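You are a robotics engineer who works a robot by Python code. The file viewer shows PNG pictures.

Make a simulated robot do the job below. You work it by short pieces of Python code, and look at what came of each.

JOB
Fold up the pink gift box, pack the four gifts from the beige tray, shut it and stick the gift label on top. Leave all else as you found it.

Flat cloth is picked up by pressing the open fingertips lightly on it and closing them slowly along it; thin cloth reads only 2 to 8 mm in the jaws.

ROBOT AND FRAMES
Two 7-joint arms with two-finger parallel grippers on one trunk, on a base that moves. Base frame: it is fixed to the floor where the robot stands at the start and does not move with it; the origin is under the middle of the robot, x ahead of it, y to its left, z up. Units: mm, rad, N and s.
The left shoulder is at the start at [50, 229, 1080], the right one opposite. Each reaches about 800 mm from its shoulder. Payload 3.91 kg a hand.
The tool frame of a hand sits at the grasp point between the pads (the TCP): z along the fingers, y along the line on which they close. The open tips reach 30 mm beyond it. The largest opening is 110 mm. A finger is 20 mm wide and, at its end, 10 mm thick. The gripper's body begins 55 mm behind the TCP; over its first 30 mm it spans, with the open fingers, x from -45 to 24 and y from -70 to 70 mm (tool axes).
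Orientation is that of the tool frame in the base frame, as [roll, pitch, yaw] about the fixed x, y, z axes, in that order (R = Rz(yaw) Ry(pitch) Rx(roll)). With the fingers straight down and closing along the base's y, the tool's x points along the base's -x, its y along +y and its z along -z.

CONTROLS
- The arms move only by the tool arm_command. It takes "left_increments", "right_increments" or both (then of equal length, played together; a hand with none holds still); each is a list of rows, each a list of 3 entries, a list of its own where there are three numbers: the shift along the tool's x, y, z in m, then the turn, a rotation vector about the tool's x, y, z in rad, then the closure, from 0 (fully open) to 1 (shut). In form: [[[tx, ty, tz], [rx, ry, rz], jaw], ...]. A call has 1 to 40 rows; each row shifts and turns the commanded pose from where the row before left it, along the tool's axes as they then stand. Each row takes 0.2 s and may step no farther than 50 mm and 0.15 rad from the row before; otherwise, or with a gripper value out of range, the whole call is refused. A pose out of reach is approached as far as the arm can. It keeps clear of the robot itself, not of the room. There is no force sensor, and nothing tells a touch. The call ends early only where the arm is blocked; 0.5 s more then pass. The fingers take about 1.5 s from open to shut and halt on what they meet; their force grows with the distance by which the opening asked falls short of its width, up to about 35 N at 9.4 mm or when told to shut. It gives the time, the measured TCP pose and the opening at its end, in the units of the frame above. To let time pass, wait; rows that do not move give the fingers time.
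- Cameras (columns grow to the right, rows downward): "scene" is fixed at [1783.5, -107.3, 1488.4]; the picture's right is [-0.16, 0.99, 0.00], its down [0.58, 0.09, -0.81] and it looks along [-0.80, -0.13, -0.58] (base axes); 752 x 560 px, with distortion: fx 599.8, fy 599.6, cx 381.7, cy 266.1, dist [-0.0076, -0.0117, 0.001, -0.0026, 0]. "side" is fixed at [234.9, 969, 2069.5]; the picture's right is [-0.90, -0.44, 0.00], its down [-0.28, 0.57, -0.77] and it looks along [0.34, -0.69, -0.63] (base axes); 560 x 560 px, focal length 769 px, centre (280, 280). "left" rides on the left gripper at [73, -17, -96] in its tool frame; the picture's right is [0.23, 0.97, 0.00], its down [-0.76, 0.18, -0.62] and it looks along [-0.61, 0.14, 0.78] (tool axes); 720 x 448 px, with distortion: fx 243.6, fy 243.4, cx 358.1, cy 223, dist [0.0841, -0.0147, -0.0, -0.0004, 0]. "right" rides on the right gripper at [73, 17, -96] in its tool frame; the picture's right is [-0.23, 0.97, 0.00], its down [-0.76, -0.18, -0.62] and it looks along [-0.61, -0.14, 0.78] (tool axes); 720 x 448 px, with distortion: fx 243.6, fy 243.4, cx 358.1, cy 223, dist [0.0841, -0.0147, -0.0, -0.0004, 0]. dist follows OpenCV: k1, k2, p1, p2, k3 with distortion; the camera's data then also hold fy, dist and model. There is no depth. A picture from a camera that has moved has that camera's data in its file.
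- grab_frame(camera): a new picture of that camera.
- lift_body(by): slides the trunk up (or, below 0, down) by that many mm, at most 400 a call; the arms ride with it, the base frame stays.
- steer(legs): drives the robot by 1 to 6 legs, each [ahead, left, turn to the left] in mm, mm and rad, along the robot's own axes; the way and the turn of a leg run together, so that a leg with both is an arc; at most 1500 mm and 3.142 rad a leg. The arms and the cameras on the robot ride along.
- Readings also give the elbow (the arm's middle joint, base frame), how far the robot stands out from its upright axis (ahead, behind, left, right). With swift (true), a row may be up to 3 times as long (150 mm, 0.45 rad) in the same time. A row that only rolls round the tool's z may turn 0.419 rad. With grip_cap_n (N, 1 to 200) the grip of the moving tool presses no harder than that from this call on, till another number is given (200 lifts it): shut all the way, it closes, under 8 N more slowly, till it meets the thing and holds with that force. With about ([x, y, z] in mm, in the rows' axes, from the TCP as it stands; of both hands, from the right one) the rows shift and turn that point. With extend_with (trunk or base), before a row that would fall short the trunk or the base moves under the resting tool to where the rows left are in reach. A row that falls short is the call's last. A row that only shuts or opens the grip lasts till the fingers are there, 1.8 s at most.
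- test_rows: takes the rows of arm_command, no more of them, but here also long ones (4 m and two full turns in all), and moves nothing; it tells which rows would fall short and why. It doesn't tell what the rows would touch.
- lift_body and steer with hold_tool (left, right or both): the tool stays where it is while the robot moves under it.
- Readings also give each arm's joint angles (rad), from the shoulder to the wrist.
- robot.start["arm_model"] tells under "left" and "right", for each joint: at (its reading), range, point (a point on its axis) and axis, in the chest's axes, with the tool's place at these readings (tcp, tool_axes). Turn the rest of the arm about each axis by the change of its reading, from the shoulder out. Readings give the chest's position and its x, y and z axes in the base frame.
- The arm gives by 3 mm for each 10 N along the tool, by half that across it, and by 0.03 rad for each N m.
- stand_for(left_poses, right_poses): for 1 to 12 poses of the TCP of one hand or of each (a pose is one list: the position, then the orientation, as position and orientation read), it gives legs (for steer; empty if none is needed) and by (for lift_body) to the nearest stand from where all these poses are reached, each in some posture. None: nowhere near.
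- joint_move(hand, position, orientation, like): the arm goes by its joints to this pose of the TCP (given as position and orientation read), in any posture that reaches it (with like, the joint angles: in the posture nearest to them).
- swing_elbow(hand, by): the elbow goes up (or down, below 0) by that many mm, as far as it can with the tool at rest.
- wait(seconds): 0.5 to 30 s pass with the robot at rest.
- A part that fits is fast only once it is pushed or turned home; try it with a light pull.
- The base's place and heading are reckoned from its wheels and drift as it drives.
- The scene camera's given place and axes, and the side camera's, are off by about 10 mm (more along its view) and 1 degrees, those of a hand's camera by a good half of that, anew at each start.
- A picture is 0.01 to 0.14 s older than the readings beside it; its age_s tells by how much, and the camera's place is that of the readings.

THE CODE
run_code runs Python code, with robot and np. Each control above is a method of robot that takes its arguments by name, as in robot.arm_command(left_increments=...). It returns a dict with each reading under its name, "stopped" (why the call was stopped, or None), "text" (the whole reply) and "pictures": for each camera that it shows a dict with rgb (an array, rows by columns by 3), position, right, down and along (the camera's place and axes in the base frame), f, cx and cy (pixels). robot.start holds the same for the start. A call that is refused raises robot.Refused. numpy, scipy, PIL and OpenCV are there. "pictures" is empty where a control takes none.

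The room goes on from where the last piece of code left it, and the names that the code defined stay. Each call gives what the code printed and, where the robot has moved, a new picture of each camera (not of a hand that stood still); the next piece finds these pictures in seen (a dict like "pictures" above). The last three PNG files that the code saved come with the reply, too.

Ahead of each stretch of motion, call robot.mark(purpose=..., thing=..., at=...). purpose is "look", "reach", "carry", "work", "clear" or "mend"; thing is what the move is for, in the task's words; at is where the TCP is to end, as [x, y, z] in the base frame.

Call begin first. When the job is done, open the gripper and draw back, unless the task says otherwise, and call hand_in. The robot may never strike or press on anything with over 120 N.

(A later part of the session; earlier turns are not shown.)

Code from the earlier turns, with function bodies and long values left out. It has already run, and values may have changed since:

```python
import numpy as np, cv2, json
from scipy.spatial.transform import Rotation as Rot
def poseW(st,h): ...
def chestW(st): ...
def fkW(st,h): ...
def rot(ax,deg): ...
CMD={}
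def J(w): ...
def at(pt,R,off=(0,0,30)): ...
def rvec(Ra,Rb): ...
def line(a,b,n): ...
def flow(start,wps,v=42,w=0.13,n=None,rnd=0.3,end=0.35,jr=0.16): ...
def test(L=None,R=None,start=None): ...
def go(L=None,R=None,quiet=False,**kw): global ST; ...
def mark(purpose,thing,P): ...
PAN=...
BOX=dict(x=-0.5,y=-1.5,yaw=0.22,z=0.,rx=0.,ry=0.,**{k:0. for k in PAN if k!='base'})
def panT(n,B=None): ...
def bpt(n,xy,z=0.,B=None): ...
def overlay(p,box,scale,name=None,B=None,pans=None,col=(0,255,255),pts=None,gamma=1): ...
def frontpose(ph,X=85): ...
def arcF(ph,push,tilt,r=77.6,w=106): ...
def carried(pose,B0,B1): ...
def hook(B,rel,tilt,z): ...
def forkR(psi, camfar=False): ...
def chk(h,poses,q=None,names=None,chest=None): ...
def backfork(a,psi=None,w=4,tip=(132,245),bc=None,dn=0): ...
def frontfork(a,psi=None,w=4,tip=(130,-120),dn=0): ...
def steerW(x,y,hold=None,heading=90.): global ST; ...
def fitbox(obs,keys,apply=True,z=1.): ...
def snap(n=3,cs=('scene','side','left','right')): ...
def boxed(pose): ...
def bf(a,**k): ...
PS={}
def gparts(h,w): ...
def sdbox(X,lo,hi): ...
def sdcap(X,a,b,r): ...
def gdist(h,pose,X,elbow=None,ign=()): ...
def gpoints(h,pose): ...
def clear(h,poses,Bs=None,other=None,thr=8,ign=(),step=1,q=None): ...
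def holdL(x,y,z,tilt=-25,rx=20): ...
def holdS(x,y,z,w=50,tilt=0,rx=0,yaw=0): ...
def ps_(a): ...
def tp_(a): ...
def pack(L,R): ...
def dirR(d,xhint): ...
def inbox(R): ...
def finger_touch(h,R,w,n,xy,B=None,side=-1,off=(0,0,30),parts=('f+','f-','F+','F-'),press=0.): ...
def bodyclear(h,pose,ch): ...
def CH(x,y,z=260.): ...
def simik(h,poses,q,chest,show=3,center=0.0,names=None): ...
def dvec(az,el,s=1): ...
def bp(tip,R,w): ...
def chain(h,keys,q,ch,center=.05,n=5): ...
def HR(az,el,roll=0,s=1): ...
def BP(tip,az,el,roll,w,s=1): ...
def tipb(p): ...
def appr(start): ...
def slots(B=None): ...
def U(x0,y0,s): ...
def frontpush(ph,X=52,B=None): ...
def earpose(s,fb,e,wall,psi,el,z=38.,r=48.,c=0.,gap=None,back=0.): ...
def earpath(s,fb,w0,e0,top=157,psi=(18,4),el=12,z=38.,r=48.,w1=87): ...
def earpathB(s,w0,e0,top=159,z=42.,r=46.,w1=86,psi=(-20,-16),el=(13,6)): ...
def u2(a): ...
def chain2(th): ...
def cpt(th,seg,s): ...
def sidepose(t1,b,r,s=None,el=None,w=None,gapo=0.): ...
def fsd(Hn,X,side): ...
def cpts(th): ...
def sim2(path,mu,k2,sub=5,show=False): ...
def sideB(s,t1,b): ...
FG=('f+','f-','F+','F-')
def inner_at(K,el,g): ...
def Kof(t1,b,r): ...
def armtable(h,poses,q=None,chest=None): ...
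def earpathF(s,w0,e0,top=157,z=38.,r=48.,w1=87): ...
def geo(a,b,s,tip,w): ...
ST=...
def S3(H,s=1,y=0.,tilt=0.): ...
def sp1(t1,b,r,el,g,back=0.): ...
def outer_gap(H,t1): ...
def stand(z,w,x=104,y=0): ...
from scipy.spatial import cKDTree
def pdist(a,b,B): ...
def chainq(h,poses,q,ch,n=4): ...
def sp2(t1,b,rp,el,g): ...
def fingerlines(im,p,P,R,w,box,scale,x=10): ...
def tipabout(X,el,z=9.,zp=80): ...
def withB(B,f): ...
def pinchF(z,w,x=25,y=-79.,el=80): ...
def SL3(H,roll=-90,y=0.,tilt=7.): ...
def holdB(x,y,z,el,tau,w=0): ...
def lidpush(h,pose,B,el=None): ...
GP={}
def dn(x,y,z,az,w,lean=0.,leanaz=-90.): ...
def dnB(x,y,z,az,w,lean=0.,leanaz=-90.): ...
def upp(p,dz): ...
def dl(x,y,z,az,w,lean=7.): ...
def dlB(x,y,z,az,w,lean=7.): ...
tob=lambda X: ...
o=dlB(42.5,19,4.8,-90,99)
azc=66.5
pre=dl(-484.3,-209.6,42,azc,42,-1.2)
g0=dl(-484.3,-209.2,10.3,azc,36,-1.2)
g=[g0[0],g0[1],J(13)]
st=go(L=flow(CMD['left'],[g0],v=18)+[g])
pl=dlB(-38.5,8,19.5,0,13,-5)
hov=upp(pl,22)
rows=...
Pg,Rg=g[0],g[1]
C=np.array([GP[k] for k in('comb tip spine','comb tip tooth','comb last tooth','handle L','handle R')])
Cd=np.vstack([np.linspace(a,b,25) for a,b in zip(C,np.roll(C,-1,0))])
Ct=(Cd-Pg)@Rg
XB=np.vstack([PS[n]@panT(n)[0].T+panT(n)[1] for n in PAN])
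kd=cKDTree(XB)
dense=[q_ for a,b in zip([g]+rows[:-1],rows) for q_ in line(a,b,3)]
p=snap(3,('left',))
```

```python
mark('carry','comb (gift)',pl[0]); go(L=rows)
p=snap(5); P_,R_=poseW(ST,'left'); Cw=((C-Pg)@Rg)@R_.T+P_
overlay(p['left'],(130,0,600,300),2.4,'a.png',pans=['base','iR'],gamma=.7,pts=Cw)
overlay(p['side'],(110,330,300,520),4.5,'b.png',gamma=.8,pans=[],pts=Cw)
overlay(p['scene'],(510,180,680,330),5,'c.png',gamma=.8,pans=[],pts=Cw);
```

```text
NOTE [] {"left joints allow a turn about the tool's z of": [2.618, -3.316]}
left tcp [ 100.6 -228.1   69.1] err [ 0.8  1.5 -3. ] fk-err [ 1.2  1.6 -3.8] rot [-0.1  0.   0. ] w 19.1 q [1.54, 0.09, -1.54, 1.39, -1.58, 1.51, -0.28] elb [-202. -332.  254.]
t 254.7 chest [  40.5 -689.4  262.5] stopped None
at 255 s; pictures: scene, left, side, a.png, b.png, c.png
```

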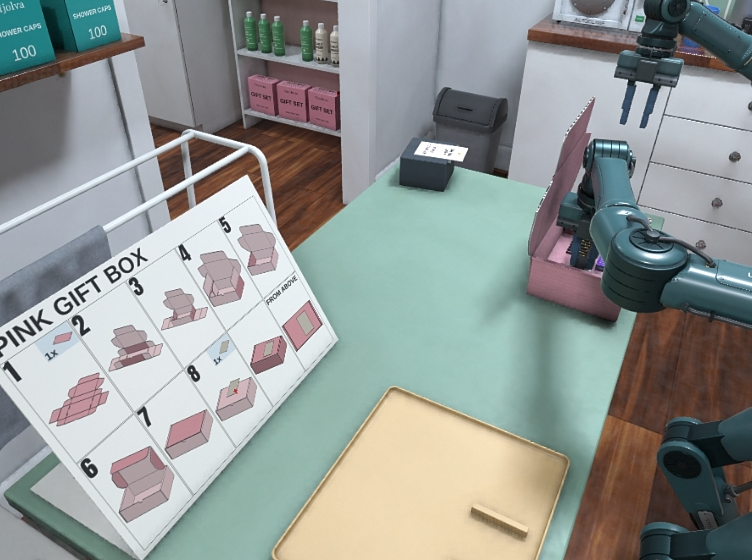

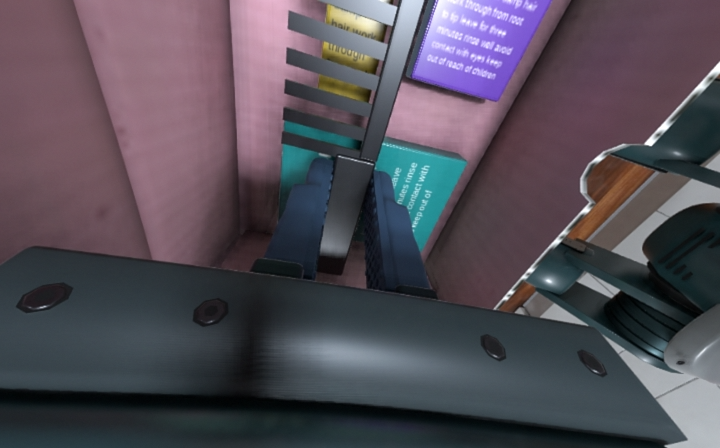

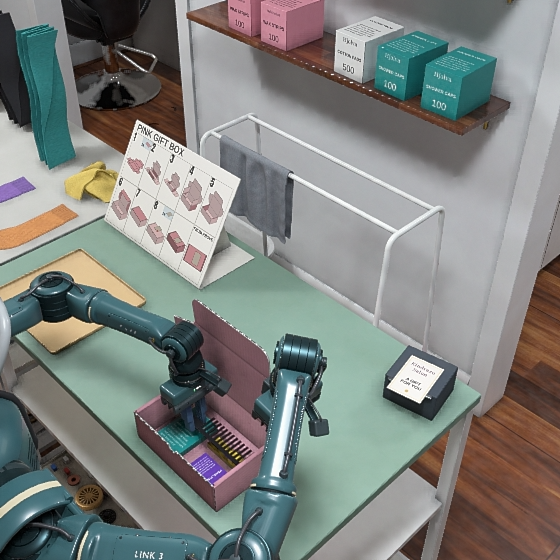

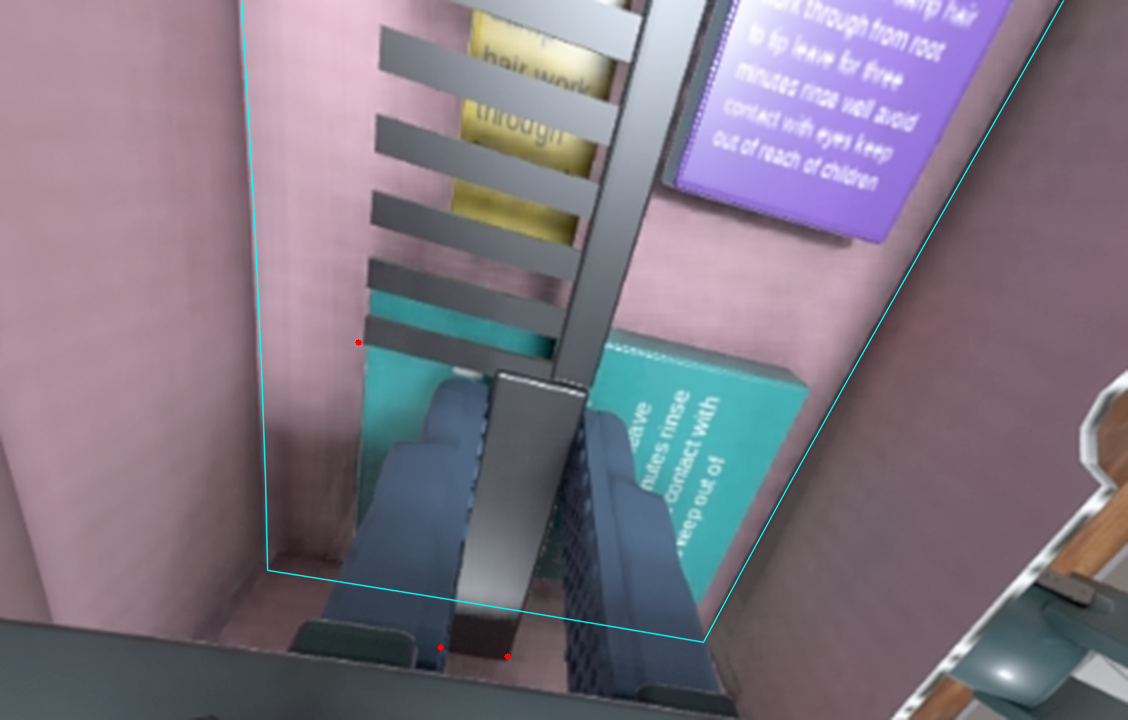

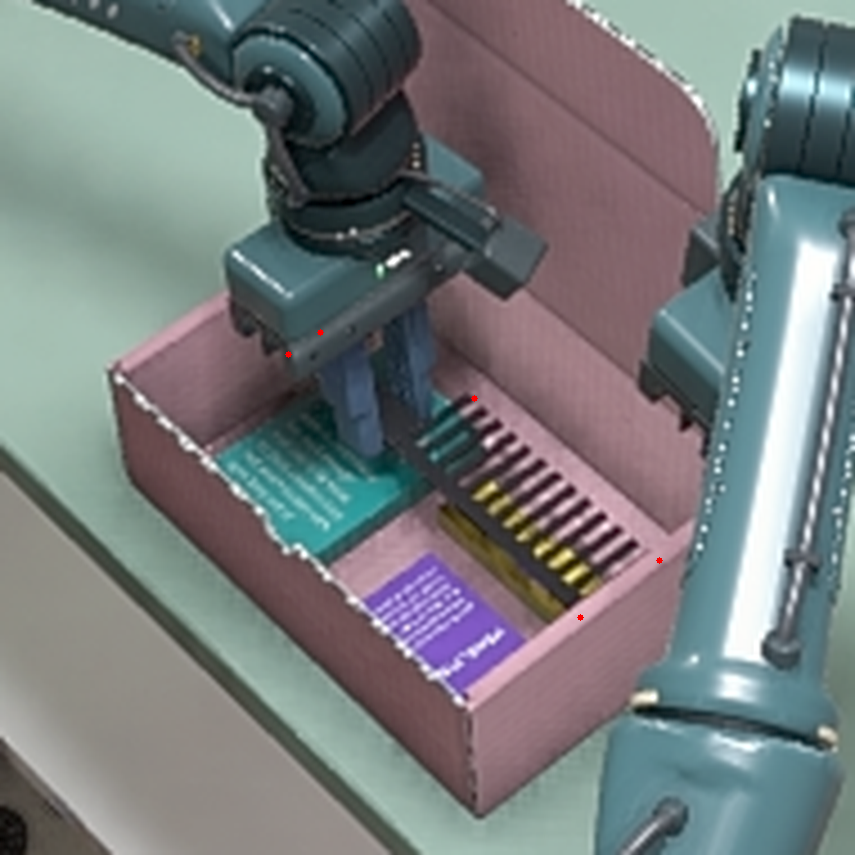

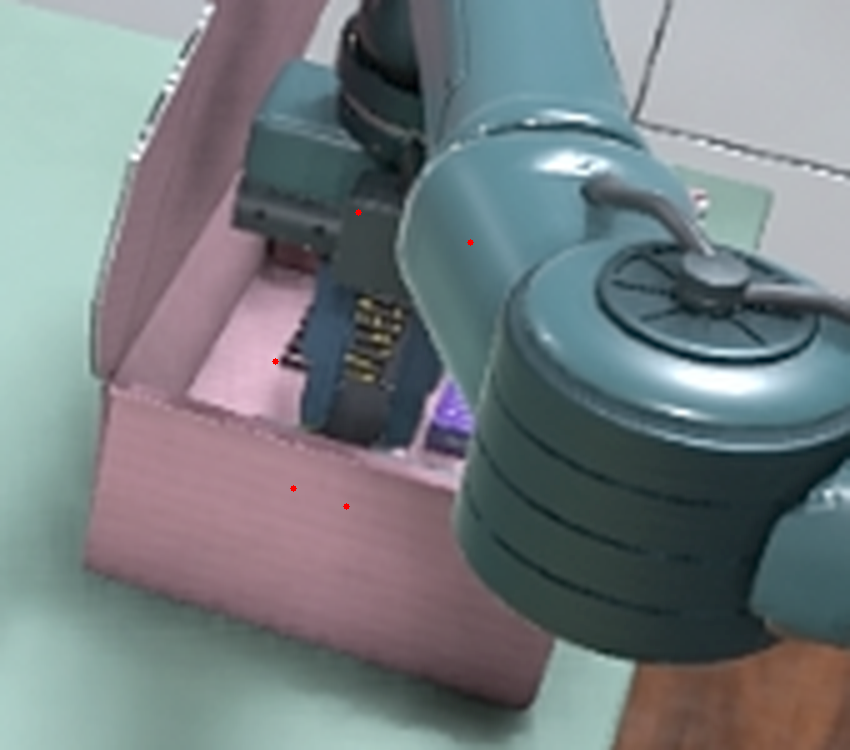

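```python
def onpan(n,xy,zdir,xdir,w,B=None,off=0.):
    R,t=panT(n,dict(BOX,**(B or {}))); Rh=R@dirR((*zdir,0),(*xdir,0)); return [at(R@[xy[0],xy[1],off]+t,Rh),Rh,J(w)]
def flapP(s,phi,lid,psi=45,sl=98,d=40,w=0,back=0,B=None):
    c,sn=np.cos(np.radians(psi)),np.sin(np.radians(psi)); n='d'+'LR'[s>0]
    u=np.array([s*sn,c]); xy=np.array([s*(110.5+d),157+sl])+back*u
    return onpan(n,xy,-u,(1,0),w,dict(B or {},**{n:phi,'lid':lid}))
def tuckP(tau,lid,lean=40,X=-62,d=38,w=0,back=0):
    c,sn=np.cos(np.radians(lean)),np.sin(np.radians(lean)); u=np.array([-sn,c])
    return onpan('tuck',np.array([X,309+d])+back*u,-u,(1,0),w,{'tuck':tau,'lid':lid})
BOX.update(dL=.4,dR=1.2,tuck=1.2)
l0=BOX['lid']
def trial(ch,psi=45,lend=44):
    TL=[tuckP(1,l0,back=60,w=30)]+[tuckP(t,l0) for t in(1,35,70,105)]+[tuckP(105,l0,back=60,w=30)]
    FL=[flapP(-1,0,l0,psi,back=60,w=30)]+[flapP(-1,f,l0,psi) for f in(0,33,66,98)]+[flapP(-1,98,l,psi) for l in(25,lend)]+[flapP(-1,90,lend,psi,back=55,w=20)]
    FR=[flapP(1,0,l0,psi,back=60,w=30)]+[flapP(1,f,l0,psi) for f in(0,33,66,98)]+[flapP(1,98,l,psi) for l in(25,lend)]+[flapP(1,90,lend,psi,back=55,w=20)]
    print('L'); chainq('left',[CMD['left']]+TL+FL,ST['left_joint angles'],ch,n=6)
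    print('R'); chainq('right',[CMD['right']]+FR,ST['right_joint angles'],ch,n=6)
c0=chestW(ST); trial(c0)
print('--- trunk up 150'); trial((c0[0]+[0,0,150],c0[1]))
print('--- back'); trial(CH(110,-780))
```

```text
L
   [1.74, 0.37, -1.08, 1.22, -1.22, 1.54, -0.6] e 0 m 0.46 [-284. -350.  321.] body 313
   [1.66, 0.32, -1.12, 1.27, -1.28, 1.44, -0.57] e 0 m 0.57 [-269. -342.  299.] body 307
   [1.62, 0.53, -1.2, 1.85, -1.77, 1.09, -0.44] e 0 m 0.66 [-331. -364.  285.] body 217
   [1.44, 0.63, -1.32, 2.2, -2.66, 0.94, -0.24] e 0 m 0.2 [-356. -380.  233.] body 134
   [0.32, 0.12, -0.55, 2.16, -2.86, 0.54, -1.69] e 0 m 0.0 [-217. -527.  -25.] body 142
   [0.16, 0.26, -0.51, 2.34, -2.83, 0.51, -1.68] e 0 m 0.03 [-258. -574.  -33.] body 103
   [1.12, 0.22, -0.2, 1.43, -1.84, 2.01, -0.75] e 2 m 0.0 [-251. -358.  147.] body 325
   [1.03, 0.16, -0.27, 1.46, -1.91, 1.92, -0.76] e 0 m 0.09 [-233. -367.  121.] body 317
   [0.85, 0.16, -0.31, 1.94, -2.25, 1.83, -0.15] e 0 m 0.18 [-233. -397.   74.] body 241
   [0.84, 0.05, -0.55, 2.12, -2.79, 1.96, 0.41] e 0 m 0.05 [-194. -398.   68.] body 148
   [1.34, 0.14, -1.15, 1.93, -2.59, 2.01, 1.42] e 19 m 0.0 [-213. -337.  197.] body 121
   [1.51, 0.19, -1.59, 2.15, -2.75, 2.01, 1.84] e 6 m 0.0 [-227. -332.  242.] body 48
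   [1.88, -0.14, -2.2, 2.16, -2.63, 2.01, 2.57] e 13 m 0.0 [-132. -345.  343.] body 32
   [2.12, -0.36, -2.26, 2.34, -2.37, 2.01, 2.84] e 1 m 0.0 [ -66. -389.  399.] body -21
R
   [1.58, 0.96, -1.19, 1.14, 2.18, -1.69, -1.24] e 0 m 0.31 [ 513. -446.  272.] body 410
   [1.49, 0.96, -1.21, 1.28, 2.17, -1.54, -1.2] e 0 m 0.47 [ 513. -446.  254.] body 389
   [1.48, 1.26, -1.25, 1.83, 1.92, -1.06, -0.48] e 0 m 0.68 [ 558. -525.  258.] body 333
   [1.56, 1.27, -1.32, 2.21, 1.26, -1.06, 0.6] e 0 m 0.3 [ 560. -528.  266.] body 238
   [1.61, 0.94, -1.38, 2.28, 0.92, -1.61, 1.4] e 0 m 0.24 [ 509. -441.  274.] body 166
   [1.45, 1.02, -1.54, 2.51, 0.31, -1.63, 1.64] e 16 m 0.0 [ 523. -462.  242.] body 101
   [1.22, 1.01, -1.82, 2.51, -0.47, -1.7, 1.81] e 20 m 0.0 [ 521. -470.  195.] body 88
   [1.19, 1.22, -1.97, 2.51, -0.68, -1.6, 1.72] e 105 m 0.0 [ 554. -527.  209.] body 67
--- trunk up 150
L
   [1.48, 0.5, -1.22, 1.47, -1.31, 1.28, -0.65] e 0 m 0.73 [-321. -359.  395.] body 301
   [1.42, 0.41, -1.27, 1.44, -1.39, 1.18, -0.64] e 0 m 0.81 [-296. -351.  375.] body 304
   [1.37, 0.6, -1.39, 1.94, -2.1, 0.85, -0.36] e 0 m 0.57 [-347. -377.  362.] body 205
   [0.63, 0.5, -0.98, 2.13, -2.86, 0.8, -0.69] e 33 m 0.0 [-325. -465.  195.] body 147
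   [0.14, 0.25, -0.66, 1.87, -2.86, 0.02, -1.76] e 0 m 0.0 [-253. -583.  114.] body 166
   [-0.02, 0.38, -0.62, 2.01, -2.86, -0.04, -1.75] e 0 m 0.01 [-293. -630.  120.] body 122
   [0.81, 0.35, -0.35, 1.49, -1.83, 1.73, -0.95] e 0 m 0.28 [-288. -414.  224.] body 335
   [0.76, 0.27, -0.42, 1.45, -1.91, 1.63, -0.98] e 0 m 0.38 [-265. -419.  208.] body 335
   [0.5, 0.28, -0.41, 1.92, -2.34, 1.45, -0.32] e 0 m 0.53 [-268. -480.  158.] body 244
   [0.54, 0.3, -0.77, 2.09, -2.86, 1.51, 0.52] e 11 m 0.0 [-265. -473.  162.] body 149
   [1.07, 0.22, -1.38, 1.91, -2.86, 1.83, 1.52] e 0 m 0.0 [-237. -369.  269.] body 126
   [1.46, 0.09, -2.07, 1.99, -2.86, 1.84, 2.24] e 1 m 0.0 [-198. -333.  367.] body 93
   [1.48, -0.26, -2.5, 1.83, -2.83, 2.01, 2.71] e 9 m 0.0 [ -99. -345.  370.] body 68
   [1.55, -0.4, -2.57, 2.0, -2.67, 2.01, 2.87] e 34 m 0.0 [ -58. -359.  390.] body 13
R
   [1.31, 1.02, -1.28, 1.21, 2.19, -1.43, -1.46] e 0 m 0.57 [ 522. -463.  372.] body 407
   [1.24, 0.97, -1.31, 1.27, 2.17, -1.3, -1.44] e 0 m 0.69 [ 513. -455.  355.] body 384
   [1.2, 1.26, -1.4, 1.82, 1.86, -0.71, -0.68] e 0 m 0.69 [ 558. -530.  375.] body 324
   [1.18, 1.26, -1.45, 2.19, 0.76, -0.77, 0.78] e 0 m 0.33 [ 559. -533.  371.] body 230
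   [1.12, 0.94, -1.4, 2.25, 0.42, -1.47, 1.47] e 0 m 0.26 [ 508. -458.  328.] body 169
   [0.9, 0.97, -1.57, 2.34, -0.26, -1.47, 1.73] e 0 m 0.17 [ 514. -490.  294.] body 104
   [0.71, 0.91, -1.72, 2.16, -0.88, -1.54, 1.98] e 0 m 0.35 [ 502. -507.  254.] body 73
   [0.66, 1.03, -1.84, 2.28, -1.06, -1.53, 1.93] e 0 m 0.23 [ 526. -536.  271.] body 30
--- back
L
   [1.84, 0.2, -1.14, 0.53, -1.22, 1.71, -1.08] e 0 m 0.3 [-165. -437.  351.] body 414
   [1.74, 0.21, -1.15, 0.68, -1.23, 1.59, -1.01] e 0 m 0.42 [-165. -429.  321.] body 404
   [1.6, 0.58, -1.18, 1.52, -1.56, 1.06, -0.87] e 0 m 0.94 [-274. -462.  276.] body 323
   [1.38, 0.76, -1.22, 1.93, -2.36, 0.64, -0.64] e 0 m 0.5 [-319. -496.  221.] body 246
   [0.66, 0.52, -0.7, 1.9, -2.86, 0.25, -1.21] e 0 m 0.0 [-263. -549.   53.] body 240
   [0.49, 0.66, -0.61, 2.07, -2.86, 0.23, -1.19] e 0 m 0.0 [-301. -597.   47.] body 204
   [1.57, 0.47, -1.0, 0.74, -1.25, 1.68, -1.2] e 0 m 0.33 [-244. -446.  272.] body 435
   [1.48, 0.44, -1.01, 0.85, -1.26, 1.56, -1.15] e 0 m 0.44 [-236. -443.  245.] body 423
   [1.39, 0.73, -1.09, 1.54, -1.56, 1.14, -0.26] e 0 m 0.87 [-312. -490.  226.] body 353
   [1.46, 0.69, -1.22, 1.85, -2.13, 1.24, 0.73] e 0 m 0.66 [-302. -480.  239.] body 257
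   [1.52, 0.4, -1.31, 1.77, -2.4, 1.69, 1.35] e 0 m 0.32 [-222. -438.  251.] body 215
   [1.43, 0.47, -1.49, 2.05, -2.84, 1.7, 1.6] e 0 m 0.02 [-241. -447.  222.] body 144
   [1.92, 0.16, -2.33, 2.1, -2.86, 1.75, 2.47] e 2 m 0.0 [-156. -436.  353.] body 126
   [2.03, 0.1, -2.44, 2.32, -2.86, 1.83, 2.55] e 0 m 0.0 [-137. -447.  385.] body 73
R
   [1.65, 0.52, -1.16, 0.58, 2.03, -1.74, -1.37] e 0 m 0.27 [ 478. -453.  291.] body 458
   [1.55, 0.54, -1.17, 0.76, 2.03, -1.6, -1.29] e 0 m 0.41 [ 481. -453.  262.] body 443
   [1.49, 0.88, -1.24, 1.51, 1.79, -1.08, -0.43] e 0 m 0.92 [ 566. -518.  249.] body 381
   [1.59, 0.89, -1.38, 1.88, 1.17, -1.08, 0.64] e 0 m 0.64 [ 567. -519.  267.] body 281
   [1.64, 0.62, -1.45, 1.87, 0.87, -1.54, 1.36] e 0 m 0.47 [ 501. -466.  281.] body 227
   [1.53, 0.69, -1.59, 2.16, 0.36, -1.57, 1.65] e 0 m 0.35 [ 521. -478.  250.] body 158
   [1.38, 0.68, -1.81, 2.21, -0.23, -1.66, 1.86] e 0 m 0.3 [ 518. -481.  208.] body 138
   [1.4, 0.79, -1.9, 2.43, -0.33, -1.69, 1.78] e 0 m 0.09 [ 544. -501.  214.] body 92
at 255 s; pictures: none, as the robot has not moved
```

```python
Bb=BOX['B']
def lidof(al): return 180-al-BOX['B']
def tuckR(tau,al,lean=0,X=-45,d=36,w=0,back=0):
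    c,sn=np.cos(np.radians(lean)),np.sin(np.radians(lean)); u=np.array([sn,c])
    return onpan('tuck',np.array([X,309+d])+back*u,-u,(1,0),w,{'tuck':tau,'lid':lidof(al)})
def strad(al,tau,elv,b=35.,X=-52,bk=0.,gapadd=0.):
    """front fingertip on the tuck's outer face at b from the crease, rear fingertip on the lid's top"""
    B=dict(BOX,lid=lidof(al),tuck=tau); Rb,tb=panT('base')
    K=Rb.T@(bpt('tuck',(X,309+b),-1.2,B)-tb); A=Rb.T@(bpt('lid',(X,309),-1.2,B)-tb)
    e=np.radians(elv); up_=np.array([0,-np.cos(e),np.sin(e)]); l=np.array([0,np.sin(e),np.cos(e)])
    n=np.array([0,np.sin(np.radians(al)),np.cos(np.radians(al))]); g=((A-K)@n)/(l@n)+gapadd
    R=dirR(-up_,(1,0,0)); return bp(K+l*g/2+bk*up_,R,g),g
stop=lambda y=95,x=48,z=56: BP((x,y,z),-6,14,0,0,-1)
def trial2(ch,psi=15,al1=42,al2=52,tmax=85,lean=0):
    a0=180-Bb-l0
    F=lambda s:[flapP(s,0,l0,psi,100,45,back=55,w=30)]+[flapP(s,f,l0,psi,100,45) for f in(0,50,98)]+[flapP(s,98,lidof(a),psi,100,45) for a in(65,al1)]+[flapP(s,90,lidof(al1),psi,100,45,back=45,w=20)]
    print('L'); chainq('left',[CMD['left']]+F(-1)+[BP((190,40,130),0,25,0,0,-1),stop()],ST['left_joint angles'],ch,n=6)
    T=[tuckR(0,48,lean,back=50,w=30)]+[tuckR(t,al2,lean) for t in(0,45,tmax)]+[tuckR(50,50,lean,back=50,w=30)]+[strad(a,t,e)[0] for a,t,e in[(48,48,85),(38,106,70),(20,106,65)]]+[dnB(-30,-40,80,0,0,10)]
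    print('R'); chainq('right',[CMD['right']]+F(1)+T,ST['right_joint angles'],ch,n=6)
print([round(strad(a,t,e)[1]) for a,t,e in[(48,48,85),(38,106,70),(20,106,65)]])
print('--- trunk up 120'); trial2((c0[0]+[0,0,120],c0[1]))
print('--- back'); trial2(CH(90,-760))
```

```text
[33, 41, 50]
--- trunk up 120
L
   [1.6, 0.48, -1.41, 1.43, -1.45, 1.51, -0.62] e 0 m 0.5 [-315. -356.  393.] body 312
   [1.51, 0.45, -1.46, 1.42, -1.52, 1.41, -0.61] e 0 m 0.59 [-306. -353.  368.] body 317
   [1.55, 0.48, -1.52, 1.74, -1.76, 1.38, 0.57] e 0 m 0.63 [-314. -356.  377.] body 239
   [1.56, 0.26, -1.55, 1.67, -1.88, 1.58, 1.55] e 0 m 0.43 [-248. -335.  380.] body 210
   [1.53, 0.26, -1.75, 2.03, -2.36, 1.62, 1.97] e 0 m 0.39 [-249. -335.  367.] body 99
   [1.44, 0.1, -2.09, 2.08, -2.86, 1.84, 2.31] e 0 m 0.0 [-203. -333.  333.] body 74
   [1.48, 0.07, -2.11, 2.24, -2.83, 1.95, 2.25] e 0 m 0.04 [-195. -331.  345.] body 30
   [1.75, 0.69, -2.4, 1.5, -2.86, -0.8, 1.01] e 0 m 0.0 [-377. -395.  411.] body 317
   [1.27, 0.14, -2.2, 0.65, -2.75, -1.12, 0.98] e 0 m 0.11 [-217. -348.  281.] body 380
R
   [1.57, 0.9, -1.37, 1.44, 1.75, -1.6, -1.02] e 0 m 0.41 [ 500. -431.  386.] body 377
   [1.48, 0.89, -1.41, 1.46, 1.71, -1.48, -1.01] e 0 m 0.52 [ 497. -428.  367.] body 378
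   [1.49, 1.03, -1.45, 1.85, 1.48, -1.35, 0.13] e 0 m 0.66 [ 524. -461.  370.] body 304
   [1.51, 0.87, -1.48, 1.96, 1.27, -1.52, 1.22] e 0 m 0.49 [ 493. -424.  371.] body 222
   [1.36, 1.03, -1.6, 2.35, 0.65, -1.4, 1.57] e 0 m 0.16 [ 524. -465.  345.] body 154
   [1.06, 1.03, -1.82, 2.42, -0.25, -1.44, 1.88] e 0 m 0.09 [ 525. -488.  292.] body 83
   [1.07, 1.14, -1.89, 2.51, -0.32, -1.46, 1.74] e 30 m 0.0 [ 543. -513.  307.] body 67
   [1.76, 0.42, -1.56, 2.43, 1.08, -1.79, 0.38] e 0 m 0.09 [ 376. -353.  438.] body 19
   [1.7, 0.47, -1.62, 2.28, 1.02, -1.66, 0.22] e 0 m 0.23 [ 392. -356.  419.] body 73
   [1.64, 0.09, -2.29, 2.37, 0.1, -2.01, 0.78] e 50 m 0.0 [ 281. -329.  389.] body 20
   [0.93, 0.34, -2.08, 1.81, -1.31, -2.01, 0.25] e 0 m 0.0 [ 357. -406.  197.] body 62
   [0.77, 0.4, -1.87, 2.37, -1.01, -2.01, -0.16] e 0 m 0.0 [ 372. -440.  167.] body -19
   [1.21, 0.33, -1.06, 1.89, 1.24, -2.01, -0.2] e 0 m 0.0 [ 354. -356.  286.] body 184
   [1.13, 0.41, -1.22, 2.07, 0.91, -1.87, -0.15] e 0 m 0.14 [ 374. -372.  263.] body 137
   [1.05, 0.44, -1.33, 2.12, 0.72, -1.79, -0.09] e 0 m 0.22 [ 383. -386.  243.] body 113
   [1.03, 0.48, -1.25, 1.97, 0.97, -1.75, -0.24] e 0 m 0.26 [ 396. -393.  241.] body 174
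--- back
L
   [1.81, 0.3, -1.34, 0.82, -1.39, 1.77, -0.97] e 0 m 0.24 [-213. -418.  336.] body 393
   [1.72, 0.32, -1.37, 0.93, -1.42, 1.67, -0.93] e 0 m 0.34 [-220. -414.  308.] body 390
   [1.75, 0.46, -1.43, 1.39, -1.55, 1.54, 0.24] e 0 m 0.47 [-260. -429.  314.] body 329
   [1.81, 0.29, -1.51, 1.38, -1.65, 1.63, 1.21] e 0 m 0.38 [-210. -417.  334.] body 294
   [1.8, 0.43, -1.63, 1.91, -2.06, 1.51, 1.65] e 0 m 0.49 [-251. -428.  326.] body 174
   [1.71, 0.4, -1.88, 2.17, -2.65, 1.64, 2.04] e 0 m 0.21 [-242. -419.  296.] body 99
   [1.79, 0.42, -1.87, 2.34, -2.6, 1.71, 1.97] e 0 m 0.18 [-249. -426.  317.] body 57
   [1.99, 0.6, -2.54, 1.21, -2.79, -1.15, 1.21] e 0 m 0.03 [-305. -464.  352.] body 384
   [1.42, 0.07, -2.34, 0.31, -2.64, -1.44, 1.24] e 0 m 0.23 [-148. -406.  201.] body 429
R
   [1.81, 0.48, -1.35, 0.83, 1.74, -1.83, -1.15] e 0 m 0.18 [ 446. -435.  331.] body 421
   [1.71, 0.52, -1.36, 0.95, 1.73, -1.72, -1.09] e 0 m 0.28 [ 456. -434.  303.] body 416
   [1.73, 0.7, -1.4, 1.45, 1.62, -1.57, 0.06] e 0 m 0.44 [ 504. -463.  302.] body 337
   [1.79, 0.57, -1.48, 1.53, 1.48, -1.64, 1.08] e 0 m 0.36 [ 470. -445.  320.] body 271
   [1.73, 0.77, -1.56, 2.07, 1.05, -1.48, 1.46] e 0 m 0.45 [ 521. -476.  298.] body 199
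   [1.56, 0.83, -1.75, 2.35, 0.33, -1.51, 1.8] e 0 m 0.16 [ 534. -485.  254.] body 126
   [1.63, 0.91, -1.76, 2.51, 0.38, -1.55, 1.69] e 0 m 0.0 [ 550. -502.  269.] body 92
   [2.19, 0.32, -1.62, 1.97, 1.44, -1.54, 0.09] e 0 m 0.47 [ 397. -464.  433.] body 114
   [2.1, 0.31, -1.68, 1.84, 1.41, -1.47, -0.03] e 0 m 0.54 [ 394. -448.  410.] body 162
   [2.08, 0.1, -2.07, 2.23, 0.52, -1.78, 0.69] e 0 m 0.23 [ 332. -435.  404.] body 56
   [1.96, -0.4, -2.57, 1.91, 0.37, -2.01, 1.26] e 75 m 0.0 [ 187. -443.  350.] body 129
   [2.34, -0.25, -2.22, 2.33, 0.76, -1.85, 1.16] e 0 m 0.15 [ 226. -488.  457.] body -2
   [2.16, 0.15, -1.92, 1.36, 2.11, -1.45, -0.48] e 0 m 0.55 [ 346. -449.  426.] body 256
   [2.2, 0.18, -2.03, 1.66, 1.84, -1.16, -0.21] e 0 m 0.54 [ 356. -456.  435.] body 209
   [2.2, 0.15, -2.11, 1.8, 1.66, -1.04, -0.01] e 0 m 0.46 [ 348. -454.  433.] body 178
   [2.07, 0.22, -2.08, 1.63, 1.89, -1.14, -0.31] e 0 m 0.49 [ 368. -436.  398.] body 231
at 255 s; pictures: none, as the robot has not moved
```

```python
AH=52
def stradL(al,tau,elv,b=38.,X=45,bk=0.,g=None,lean=20.,gadd=0.):
    """front pad's tip edge on the tuck's outer face at b from the crease; rear fingertip on (or above) the lid's top"""
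    B=dict(BOX,lid=lidof(al),tuck=tau); Rb,tb=panT('base')
    K=Rb.T@(bpt('tuck',(X,309+b),-1.2,B)-tb); A=Rb.T@(bpt('lid',(X,309),-1.2,B)-tb)
    e=np.radians(elv); up_=np.array([0,-np.cos(e),np.sin(e)]); l=np.array([0,np.sin(e),np.cos(e)])
    n=np.array([0,np.sin(np.radians(al)),np.cos(np.radians(al))])
    if g is None: g=((A-K)@n)/(l@n)+gadd
    R=rot(l,-lean)@dirR(-up_,(1,0,0)); assert R[0,2]>=0
    return [*boxed([at(K+l*g/2+bk*up_,R,(10,0,30) if lean>0 else (0,0,30)),R,0])[:2],J(g)]
stopR=lambda y=96,x=78,z=48: bp((x,y,z),HR(0,44,-180,1),0)
def trial3(ch):
    FL=[flapP(-1,0,l0,15,100,45,back=55,w=30)]+[flapP(-1,f,l0,15,100,45) for f in(0,50,98)]+[flapP(-1,98,lidof(a),15,100,45) for a in(70,AH)]+[flapP(-1,90,lidof(AH),15,100,45,back=50,w=20)]
    T=[stradL(AH,0,90,45,g=0,bk=30),stradL(AH,45,90,45,g=0),stradL(AH,90,80,40,g=0),stradL(40,106,70),stradL(18,106,65),dnB(20,-45,80,0,0,-20)]
    print('L'); chainq('left',[CMD['left']]+FL+T,ST['left_joint angles'],ch,n=6)
    FR=[flapP(1,0,l0,45,92,42,back=55,w=30)]+[flapP(1,f,l0,45,92,42) for f in(0,50,98)]+[flapP(1,98,lidof(a),45,92,42) for a in(70,AH)]+[flapP(1,90,lidof(AH),45,92,42,back=42,w=20)]
    print('R'); chainq('right',[CMD['right']]+FR+[bp((175,0,120),HR(45,30,-180,1),0),bp((140,105,85),HR(0,44,-180,1),0),stopR()],ST['right_joint angles'],ch,n=6)
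for nm,ch in[('up 140',(c0[0]+[0,0,140],c0[1])),('back, up 80',CH(70,-735,340))]:
    print('---',nm); trial3(ch)
```

```text
--- up 140
L
   [1.57, 0.49, -1.43, 1.44, -1.47, 1.47, -0.62] e 0 m 0.54 [-317. -357.  404.] body 313
   [1.48, 0.45, -1.48, 1.42, -1.54, 1.38, -0.62] e 0 m 0.63 [-307. -353.  380.] body 319
   [1.51, 0.48, -1.54, 1.74, -1.8, 1.35, 0.58] e 0 m 0.66 [-314. -356.  386.] body 239
   [1.52, 0.26, -1.56, 1.67, -1.92, 1.57, 1.55] e 0 m 0.44 [-248. -335.  386.] body 211
   [1.49, 0.27, -1.71, 1.96, -2.3, 1.58, 1.88] e 0 m 0.42 [-253. -337.  376.] body 122
   [1.42, 0.19, -1.94, 2.07, -2.73, 1.73, 2.16] e 0 m 0.13 [-229. -337.  348.] body 79
   [1.48, 0.19, -1.93, 2.25, -2.67, 1.84, 2.1] e 0 m 0.17 [-228. -334.  368.] body 30
   [1.8, 0.08, -1.63, 1.51, -1.29, 1.2, -0.15] e 0 m 0.48 [-193. -337.  472.] body 201
   [1.73, 0.08, -1.72, 1.61, -1.39, 1.08, -0.08] e 0 m 0.48 [-194. -333.  448.] body 186
   [1.74, 0.06, -1.83, 1.68, -1.63, 0.97, 0.07] e 0 m 0.46 [-189. -333.  450.] body 165
   [1.74, 0.03, -1.93, 1.74, -1.91, 0.91, 0.25] e 0 m 0.43 [-179. -333.  448.] body 148
   [1.65, -0.02, -2.03, 1.76, -2.19, 0.91, 0.45] e 0 m 0.38 [-166. -330.  418.] body 132
   [1.48, -0.25, -1.89, 0.89, -1.13, 1.44, -0.5] e 0 m 0.15 [ -93. -346.  370.] body 264
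R
   [1.31, 1.01, -1.28, 1.21, 2.19, -1.43, -1.46] e 0 m 0.58 [ 522. -463.  362.] body 407
   [1.25, 0.97, -1.3, 1.27, 2.17, -1.31, -1.43] e 0 m 0.69 [ 514. -456.  346.] body 385
   [1.25, 1.31, -1.48, 2.04, 1.31, -0.59, 0.08] e 0 m 0.47 [ 564. -545.  373.] body 283
   [1.13, 0.94, -1.41, 2.26, 0.43, -1.48, 1.48] e 0 m 0.25 [ 508. -458.  321.] body 167
   [0.94, 0.98, -1.57, 2.35, -0.19, -1.48, 1.7] e 0 m 0.16 [ 515. -485.  290.] body 111
   [0.75, 0.93, -1.71, 2.21, -0.79, -1.53, 1.94] e 0 m 0.3 [ 505. -503.  252.] body 77
   [0.72, 1.05, -1.81, 2.32, -0.93, -1.48, 1.9] e 0 m 0.19 [ 529. -529.  271.] body 43
   [2.76, 1.98, -2.57, 2.44, -1.76, 0.43, 2.49] e 507 m 0.0 [ 579. -628.  377.] body 271
   [1.62, 0.66, -2.4, 0.96, -0.08, 1.1, 1.17] e 0 m 0.17 [ 449. -386.  399.] body 405
   [1.56, 0.59, -2.38, 1.05, -0.06, 0.92, 1.18] e 0 m 0.19 [ 430. -373.  385.] body 380
--- back, up 80
L
   [1.66, 0.42, -1.38, 1.16, -1.42, 1.61, -0.81] e 0 m 0.4 [-268. -396.  371.] body 361
   [1.58, 0.41, -1.41, 1.18, -1.46, 1.51, -0.8] e 0 m 0.49 [-264. -393.  346.] body 363
   [1.62, 0.49, -1.48, 1.57, -1.66, 1.42, 0.38] e 0 m 0.59 [-288. -403.  355.] body 291
   [1.66, 0.3, -1.54, 1.53, -1.78, 1.57, 1.37] e 0 m 0.44 [-231. -385.  367.] body 258
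   [1.64, 0.37, -1.66, 1.9, -2.14, 1.52, 1.71] e 0 m 0.49 [-253. -390.  360.] body 165
   [1.58, 0.34, -1.85, 2.1, -2.59, 1.62, 2.02] e 0 m 0.27 [-244. -387.  337.] body 102
   [1.66, 0.36, -1.83, 2.27, -2.52, 1.69, 1.96] e 0 m 0.24 [-251. -390.  361.] body 58
   [1.85, 0.11, -1.54, 1.34, -1.2, 1.36, -0.33] e 0 m 0.51 [-174. -387.  426.] body 241
   [1.77, 0.15, -1.61, 1.48, -1.29, 1.24, -0.25] e 0 m 0.55 [-185. -382.  402.] body 225
   [1.77, 0.16, -1.7, 1.6, -1.49, 1.1, -0.16] e 0 m 0.57 [-191. -382.  400.] body 207
   [1.78, 0.16, -1.79, 1.69, -1.74, 1.0, -0.01] e 0 m 0.56 [-190. -382.  399.] body 188
   [1.71, 0.14, -1.9, 1.76, -2.01, 0.94, 0.18] e 0 m 0.54 [-184. -378.  378.] body 164
   [1.57, -0.21, -1.8, 0.8, -1.12, 1.6, -0.6] e 0 m 0.19 [ -76. -386.  334.] body 289
R
   [1.44, 0.82, -1.21, 1.0, 2.12, -1.56, -1.37] e 0 m 0.44 [ 513. -460.  318.] body 436
   [1.37, 0.79, -1.23, 1.09, 2.1, -1.44, -1.34] e 0 m 0.57 [ 506. -457.  299.] body 423
   [1.38, 1.15, -1.4, 1.93, 1.39, -0.78, 0.11] e 0 m 0.58 [ 574. -543.  316.] body 305
   [1.38, 0.8, -1.43, 2.11, 0.65, -1.52, 1.43] e 0 m 0.4 [ 507. -458.  299.] body 191
   [1.23, 0.85, -1.58, 2.29, 0.09, -1.53, 1.66] e 0 m 0.22 [ 519. -478.  266.] body 144
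   [1.05, 0.83, -1.76, 2.24, -0.51, -1.59, 1.86] e 0 m 0.27 [ 514. -492.  225.] body 119
   [1.05, 0.96, -1.86, 2.39, -0.63, -1.54, 1.8] e 0 m 0.12 [ 541. -519.  238.] body 78
   [2.97, 1.45, -2.57, 2.35, -0.31, 0.1, 1.69] e 453 m 0.0 [ 604. -658.  391.] body 292
   [1.58, 0.59, -2.1, 0.78, -0.33, 1.25, 1.4] e 0 m 0.47 [ 456. -417.  333.] body 441
   [1.54, 0.53, -2.1, 0.9, -0.33, 1.06, 1.44] e 0 m 0.47 [ 441. -409.  322.] body 420
at 255 s; pictures: none, as the robot has not moved
```

```python
pl=dlB(-38.5,7,21.3,0,13,-5); o=[pl[0],pl[1],J(29)]
go(L=[upp(pl,8),upp(pl,2),pl,o])
def liftW(dz):
    global ST
    c_0=chestW(ST)[0]; st=robot.lift_body(by=dz); ST=st; print(st['stopped'],chestW(st)[0]-c_0)
    for h in CMD:
        P,R=poseW(st,h); P2,R2=fkW(st,h); print(h,'ride',CMD[h][0]+[0,0,dz],'read',P,'fk',P2)
        CMD[h]=[(P+P2)/2,Rot.from_matrix([R,R2]).mean().as_matrix(),CMD[h][2]]
mark('clear','comb (gift)',upp(o,135)[0]); liftW(135)
p=snap(6)
overlay(p['side'],(110,280,320,520),4.5,'a.png',gamma=.8,pans=['lid','dL','dR','tuck','B','F'])
overlay(p['scene'],(480,80,700,340),4,'b.png',gamma=.8,pans=['lid','dL','dR','tuck','B','F'])
overlay(p['left'],(0,0,720,300),1.6,'c.png',gamma=.8,pans=['lid','dL','dR','tuck','B','F']);
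```

```text
NOTE [] {"left joints allow a turn about the tool's z of": [2.618, -3.316]}
left tcp [  99.4 -229.6   50. ] err [-0.5  1.  -1.9] fk-err [ 1.2  1.7 -3.1] rot [-0.1  0.2 -0.1] w 28.9 q [1.51, 0.09, -1.57, 1.39, -1.61, 1.48, -0.28] elb [-196. -331.  243.]
t 255.8 chest [  40.5 -689.4  262.5] stopped None
None [ -1.7  -0.1 132.1]
left ride [  99.9 -230.7  186.9] read [ 100.4 -229.5  185. ] fk [  99.3 -229.3  184.9]
right ride [ 351.2 -232.3  390.2] read [ 351.1 -231.5  387.7] fk [ 351.2 -231.3  388.7]
at 258 s; pictures: scene, right, left, side, a.png, b.png, c.png
```

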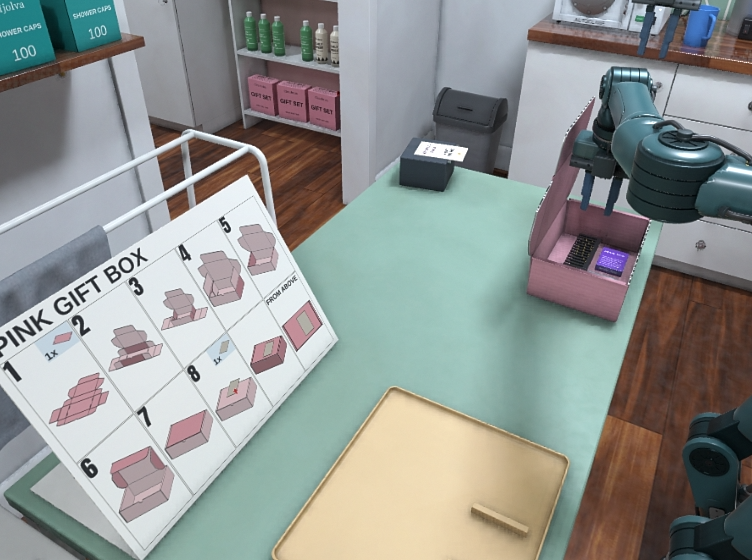

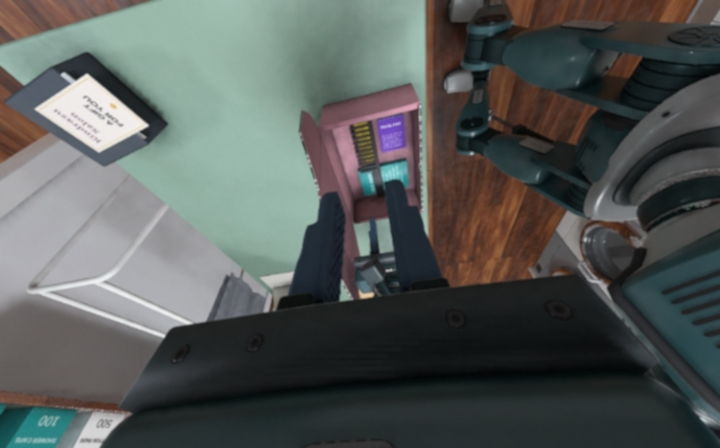

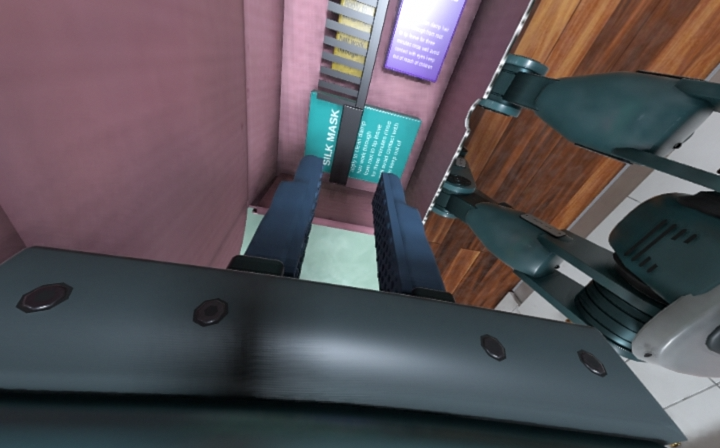

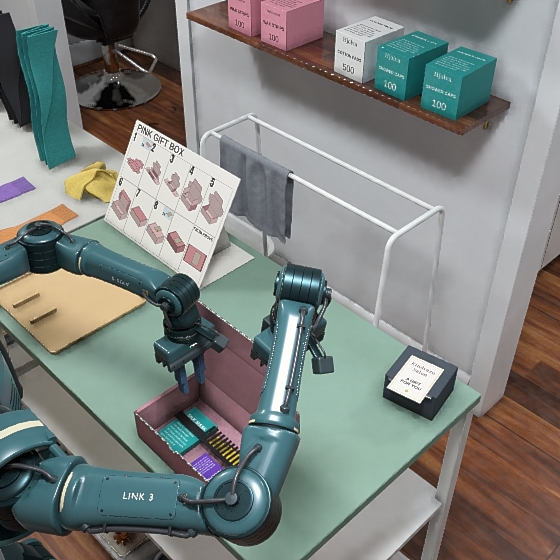

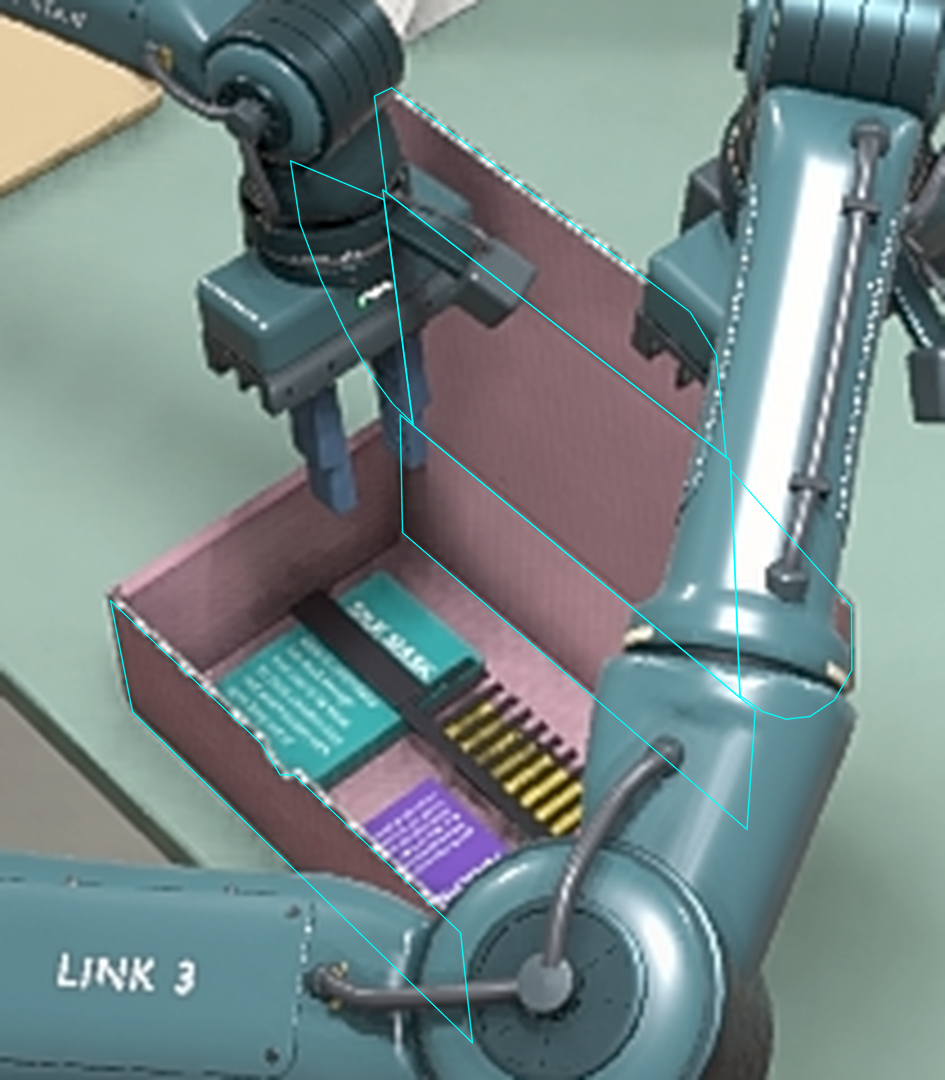

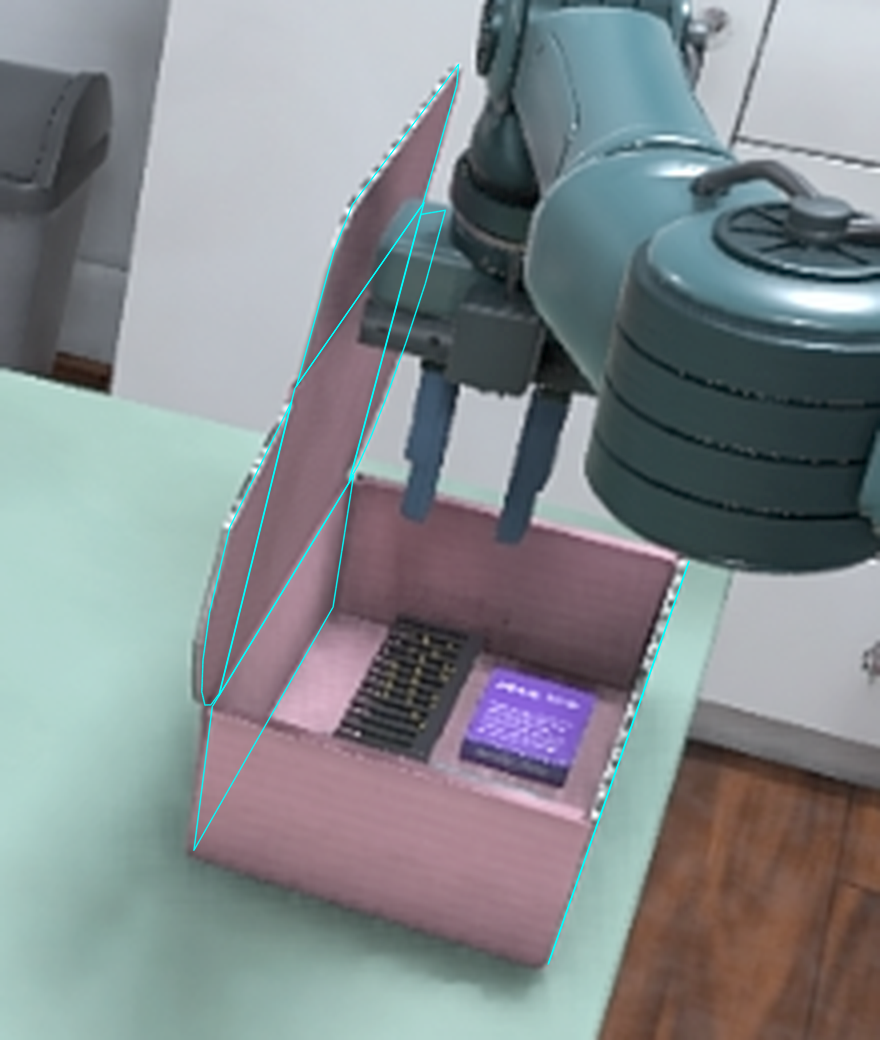

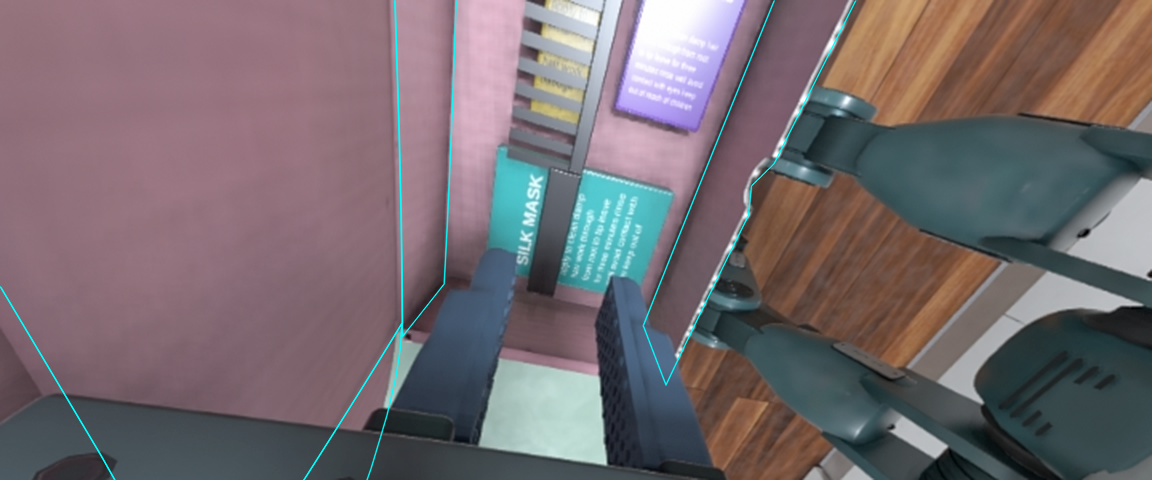

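```python
l0=5.3; BOX['lid']=l0
fL=lambda f,l,back=0,w=0: flapP(-1,f,l,15,103,46,w,back)
fR=lambda f,l,back=0,w=0: flapP(1,f,l,45,92,42,w,back)
LA=flow(CMD['left'],[dnB(-120,4,205,0,30,-8),dnB(-178,30,240,0,30,-14),fL(.4,l0,52,30)],v=44)
RA=flow(CMD['right'],[fR(1.2,l0,62,30)],v=40,w=.11)
LB=flow(LA[-1],[fL(.4,l0,0,26)],v=20); RB=flow(RA[-1],[fR(1.2,l0,0,26)],v=24)
clear('left',LA+LB,thr=7); clear('right',RA+RB,thr=7); test(L=LA,R=RA)
phis=np.r_[6,np.arange(14,96,8.),97]
lids=np.r_[np.linspace(l0,lidof(AH),7)[1:]]
LF=[fL(f,l0) for f in phis]+[fL(97,l) for l in lids]; RF=[fR(f,l0) for f in phis]+[fR(97,l) for l in lids]
Bs=[{'dL':f,'dR':f} for f in phis]+[{'dL':97,'dR':97,'lid':l} for l in lids]
qL=clear('left',LF,Bs,other=RF,thr=6,ign={'dL':FG},q=[1.48,.45,-1.48,1.42,-1.54,1.38,-.62]); qR=clear('right',RF,Bs,other=LF,thr=6,ign={'dR':FG},q=[1.25,.97,-1.3,1.27,2.17,-1.31,-1.43])
print([round(np.linalg.norm(rvec(a[1],b[1])),3) for a,b in zip(RF[:-1],RF[1:])])
print(bodyclear('left',LF[-1],chestW(ST)),bodyclear('right',RF[-1],chestW(ST)))
```

```text
left clearance: 0: tuck/rail:4; 1: tuck/rail:-1; 2: tuck/rail:-6 | q [1.49, 0.45, -1.45, 1.42, -1.54, 1.41, -0.61] [-307. -353.  374.]
right clearance: ok | q [1.25, 0.99, -1.3, 1.29, 2.17, -1.3, -1.4] [ 515. -459.  341.]
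TEST 9 rows: every row is in reach
left clearance: ok | q [1.46, 0.18, -1.94, 2.09, -2.69, 1.74, 2.16] [-228. -335.  352.]
right clearance: ok | q [0.76, 0.95, -1.71, 2.24, -0.78, -1.51, 1.92] [ 508. -505.  251.]
[np.float64(0.14), np.float64(0.14), np.float64(0.14), np.float64(0.14), np.float64(0.14), np.float64(0.14), np.float64(0.14), np.float64(0.14), np.float64(0.14), np.float64(0.14), np.float64(0.14), np.float64(0.052), np.float64(0.105), np.float64(0.105), np.float64(0.105), np.float64(0.105), np.float64(0.105), np.float64(0.105)]
73 77
at 258 s; pictures: scene, side
```

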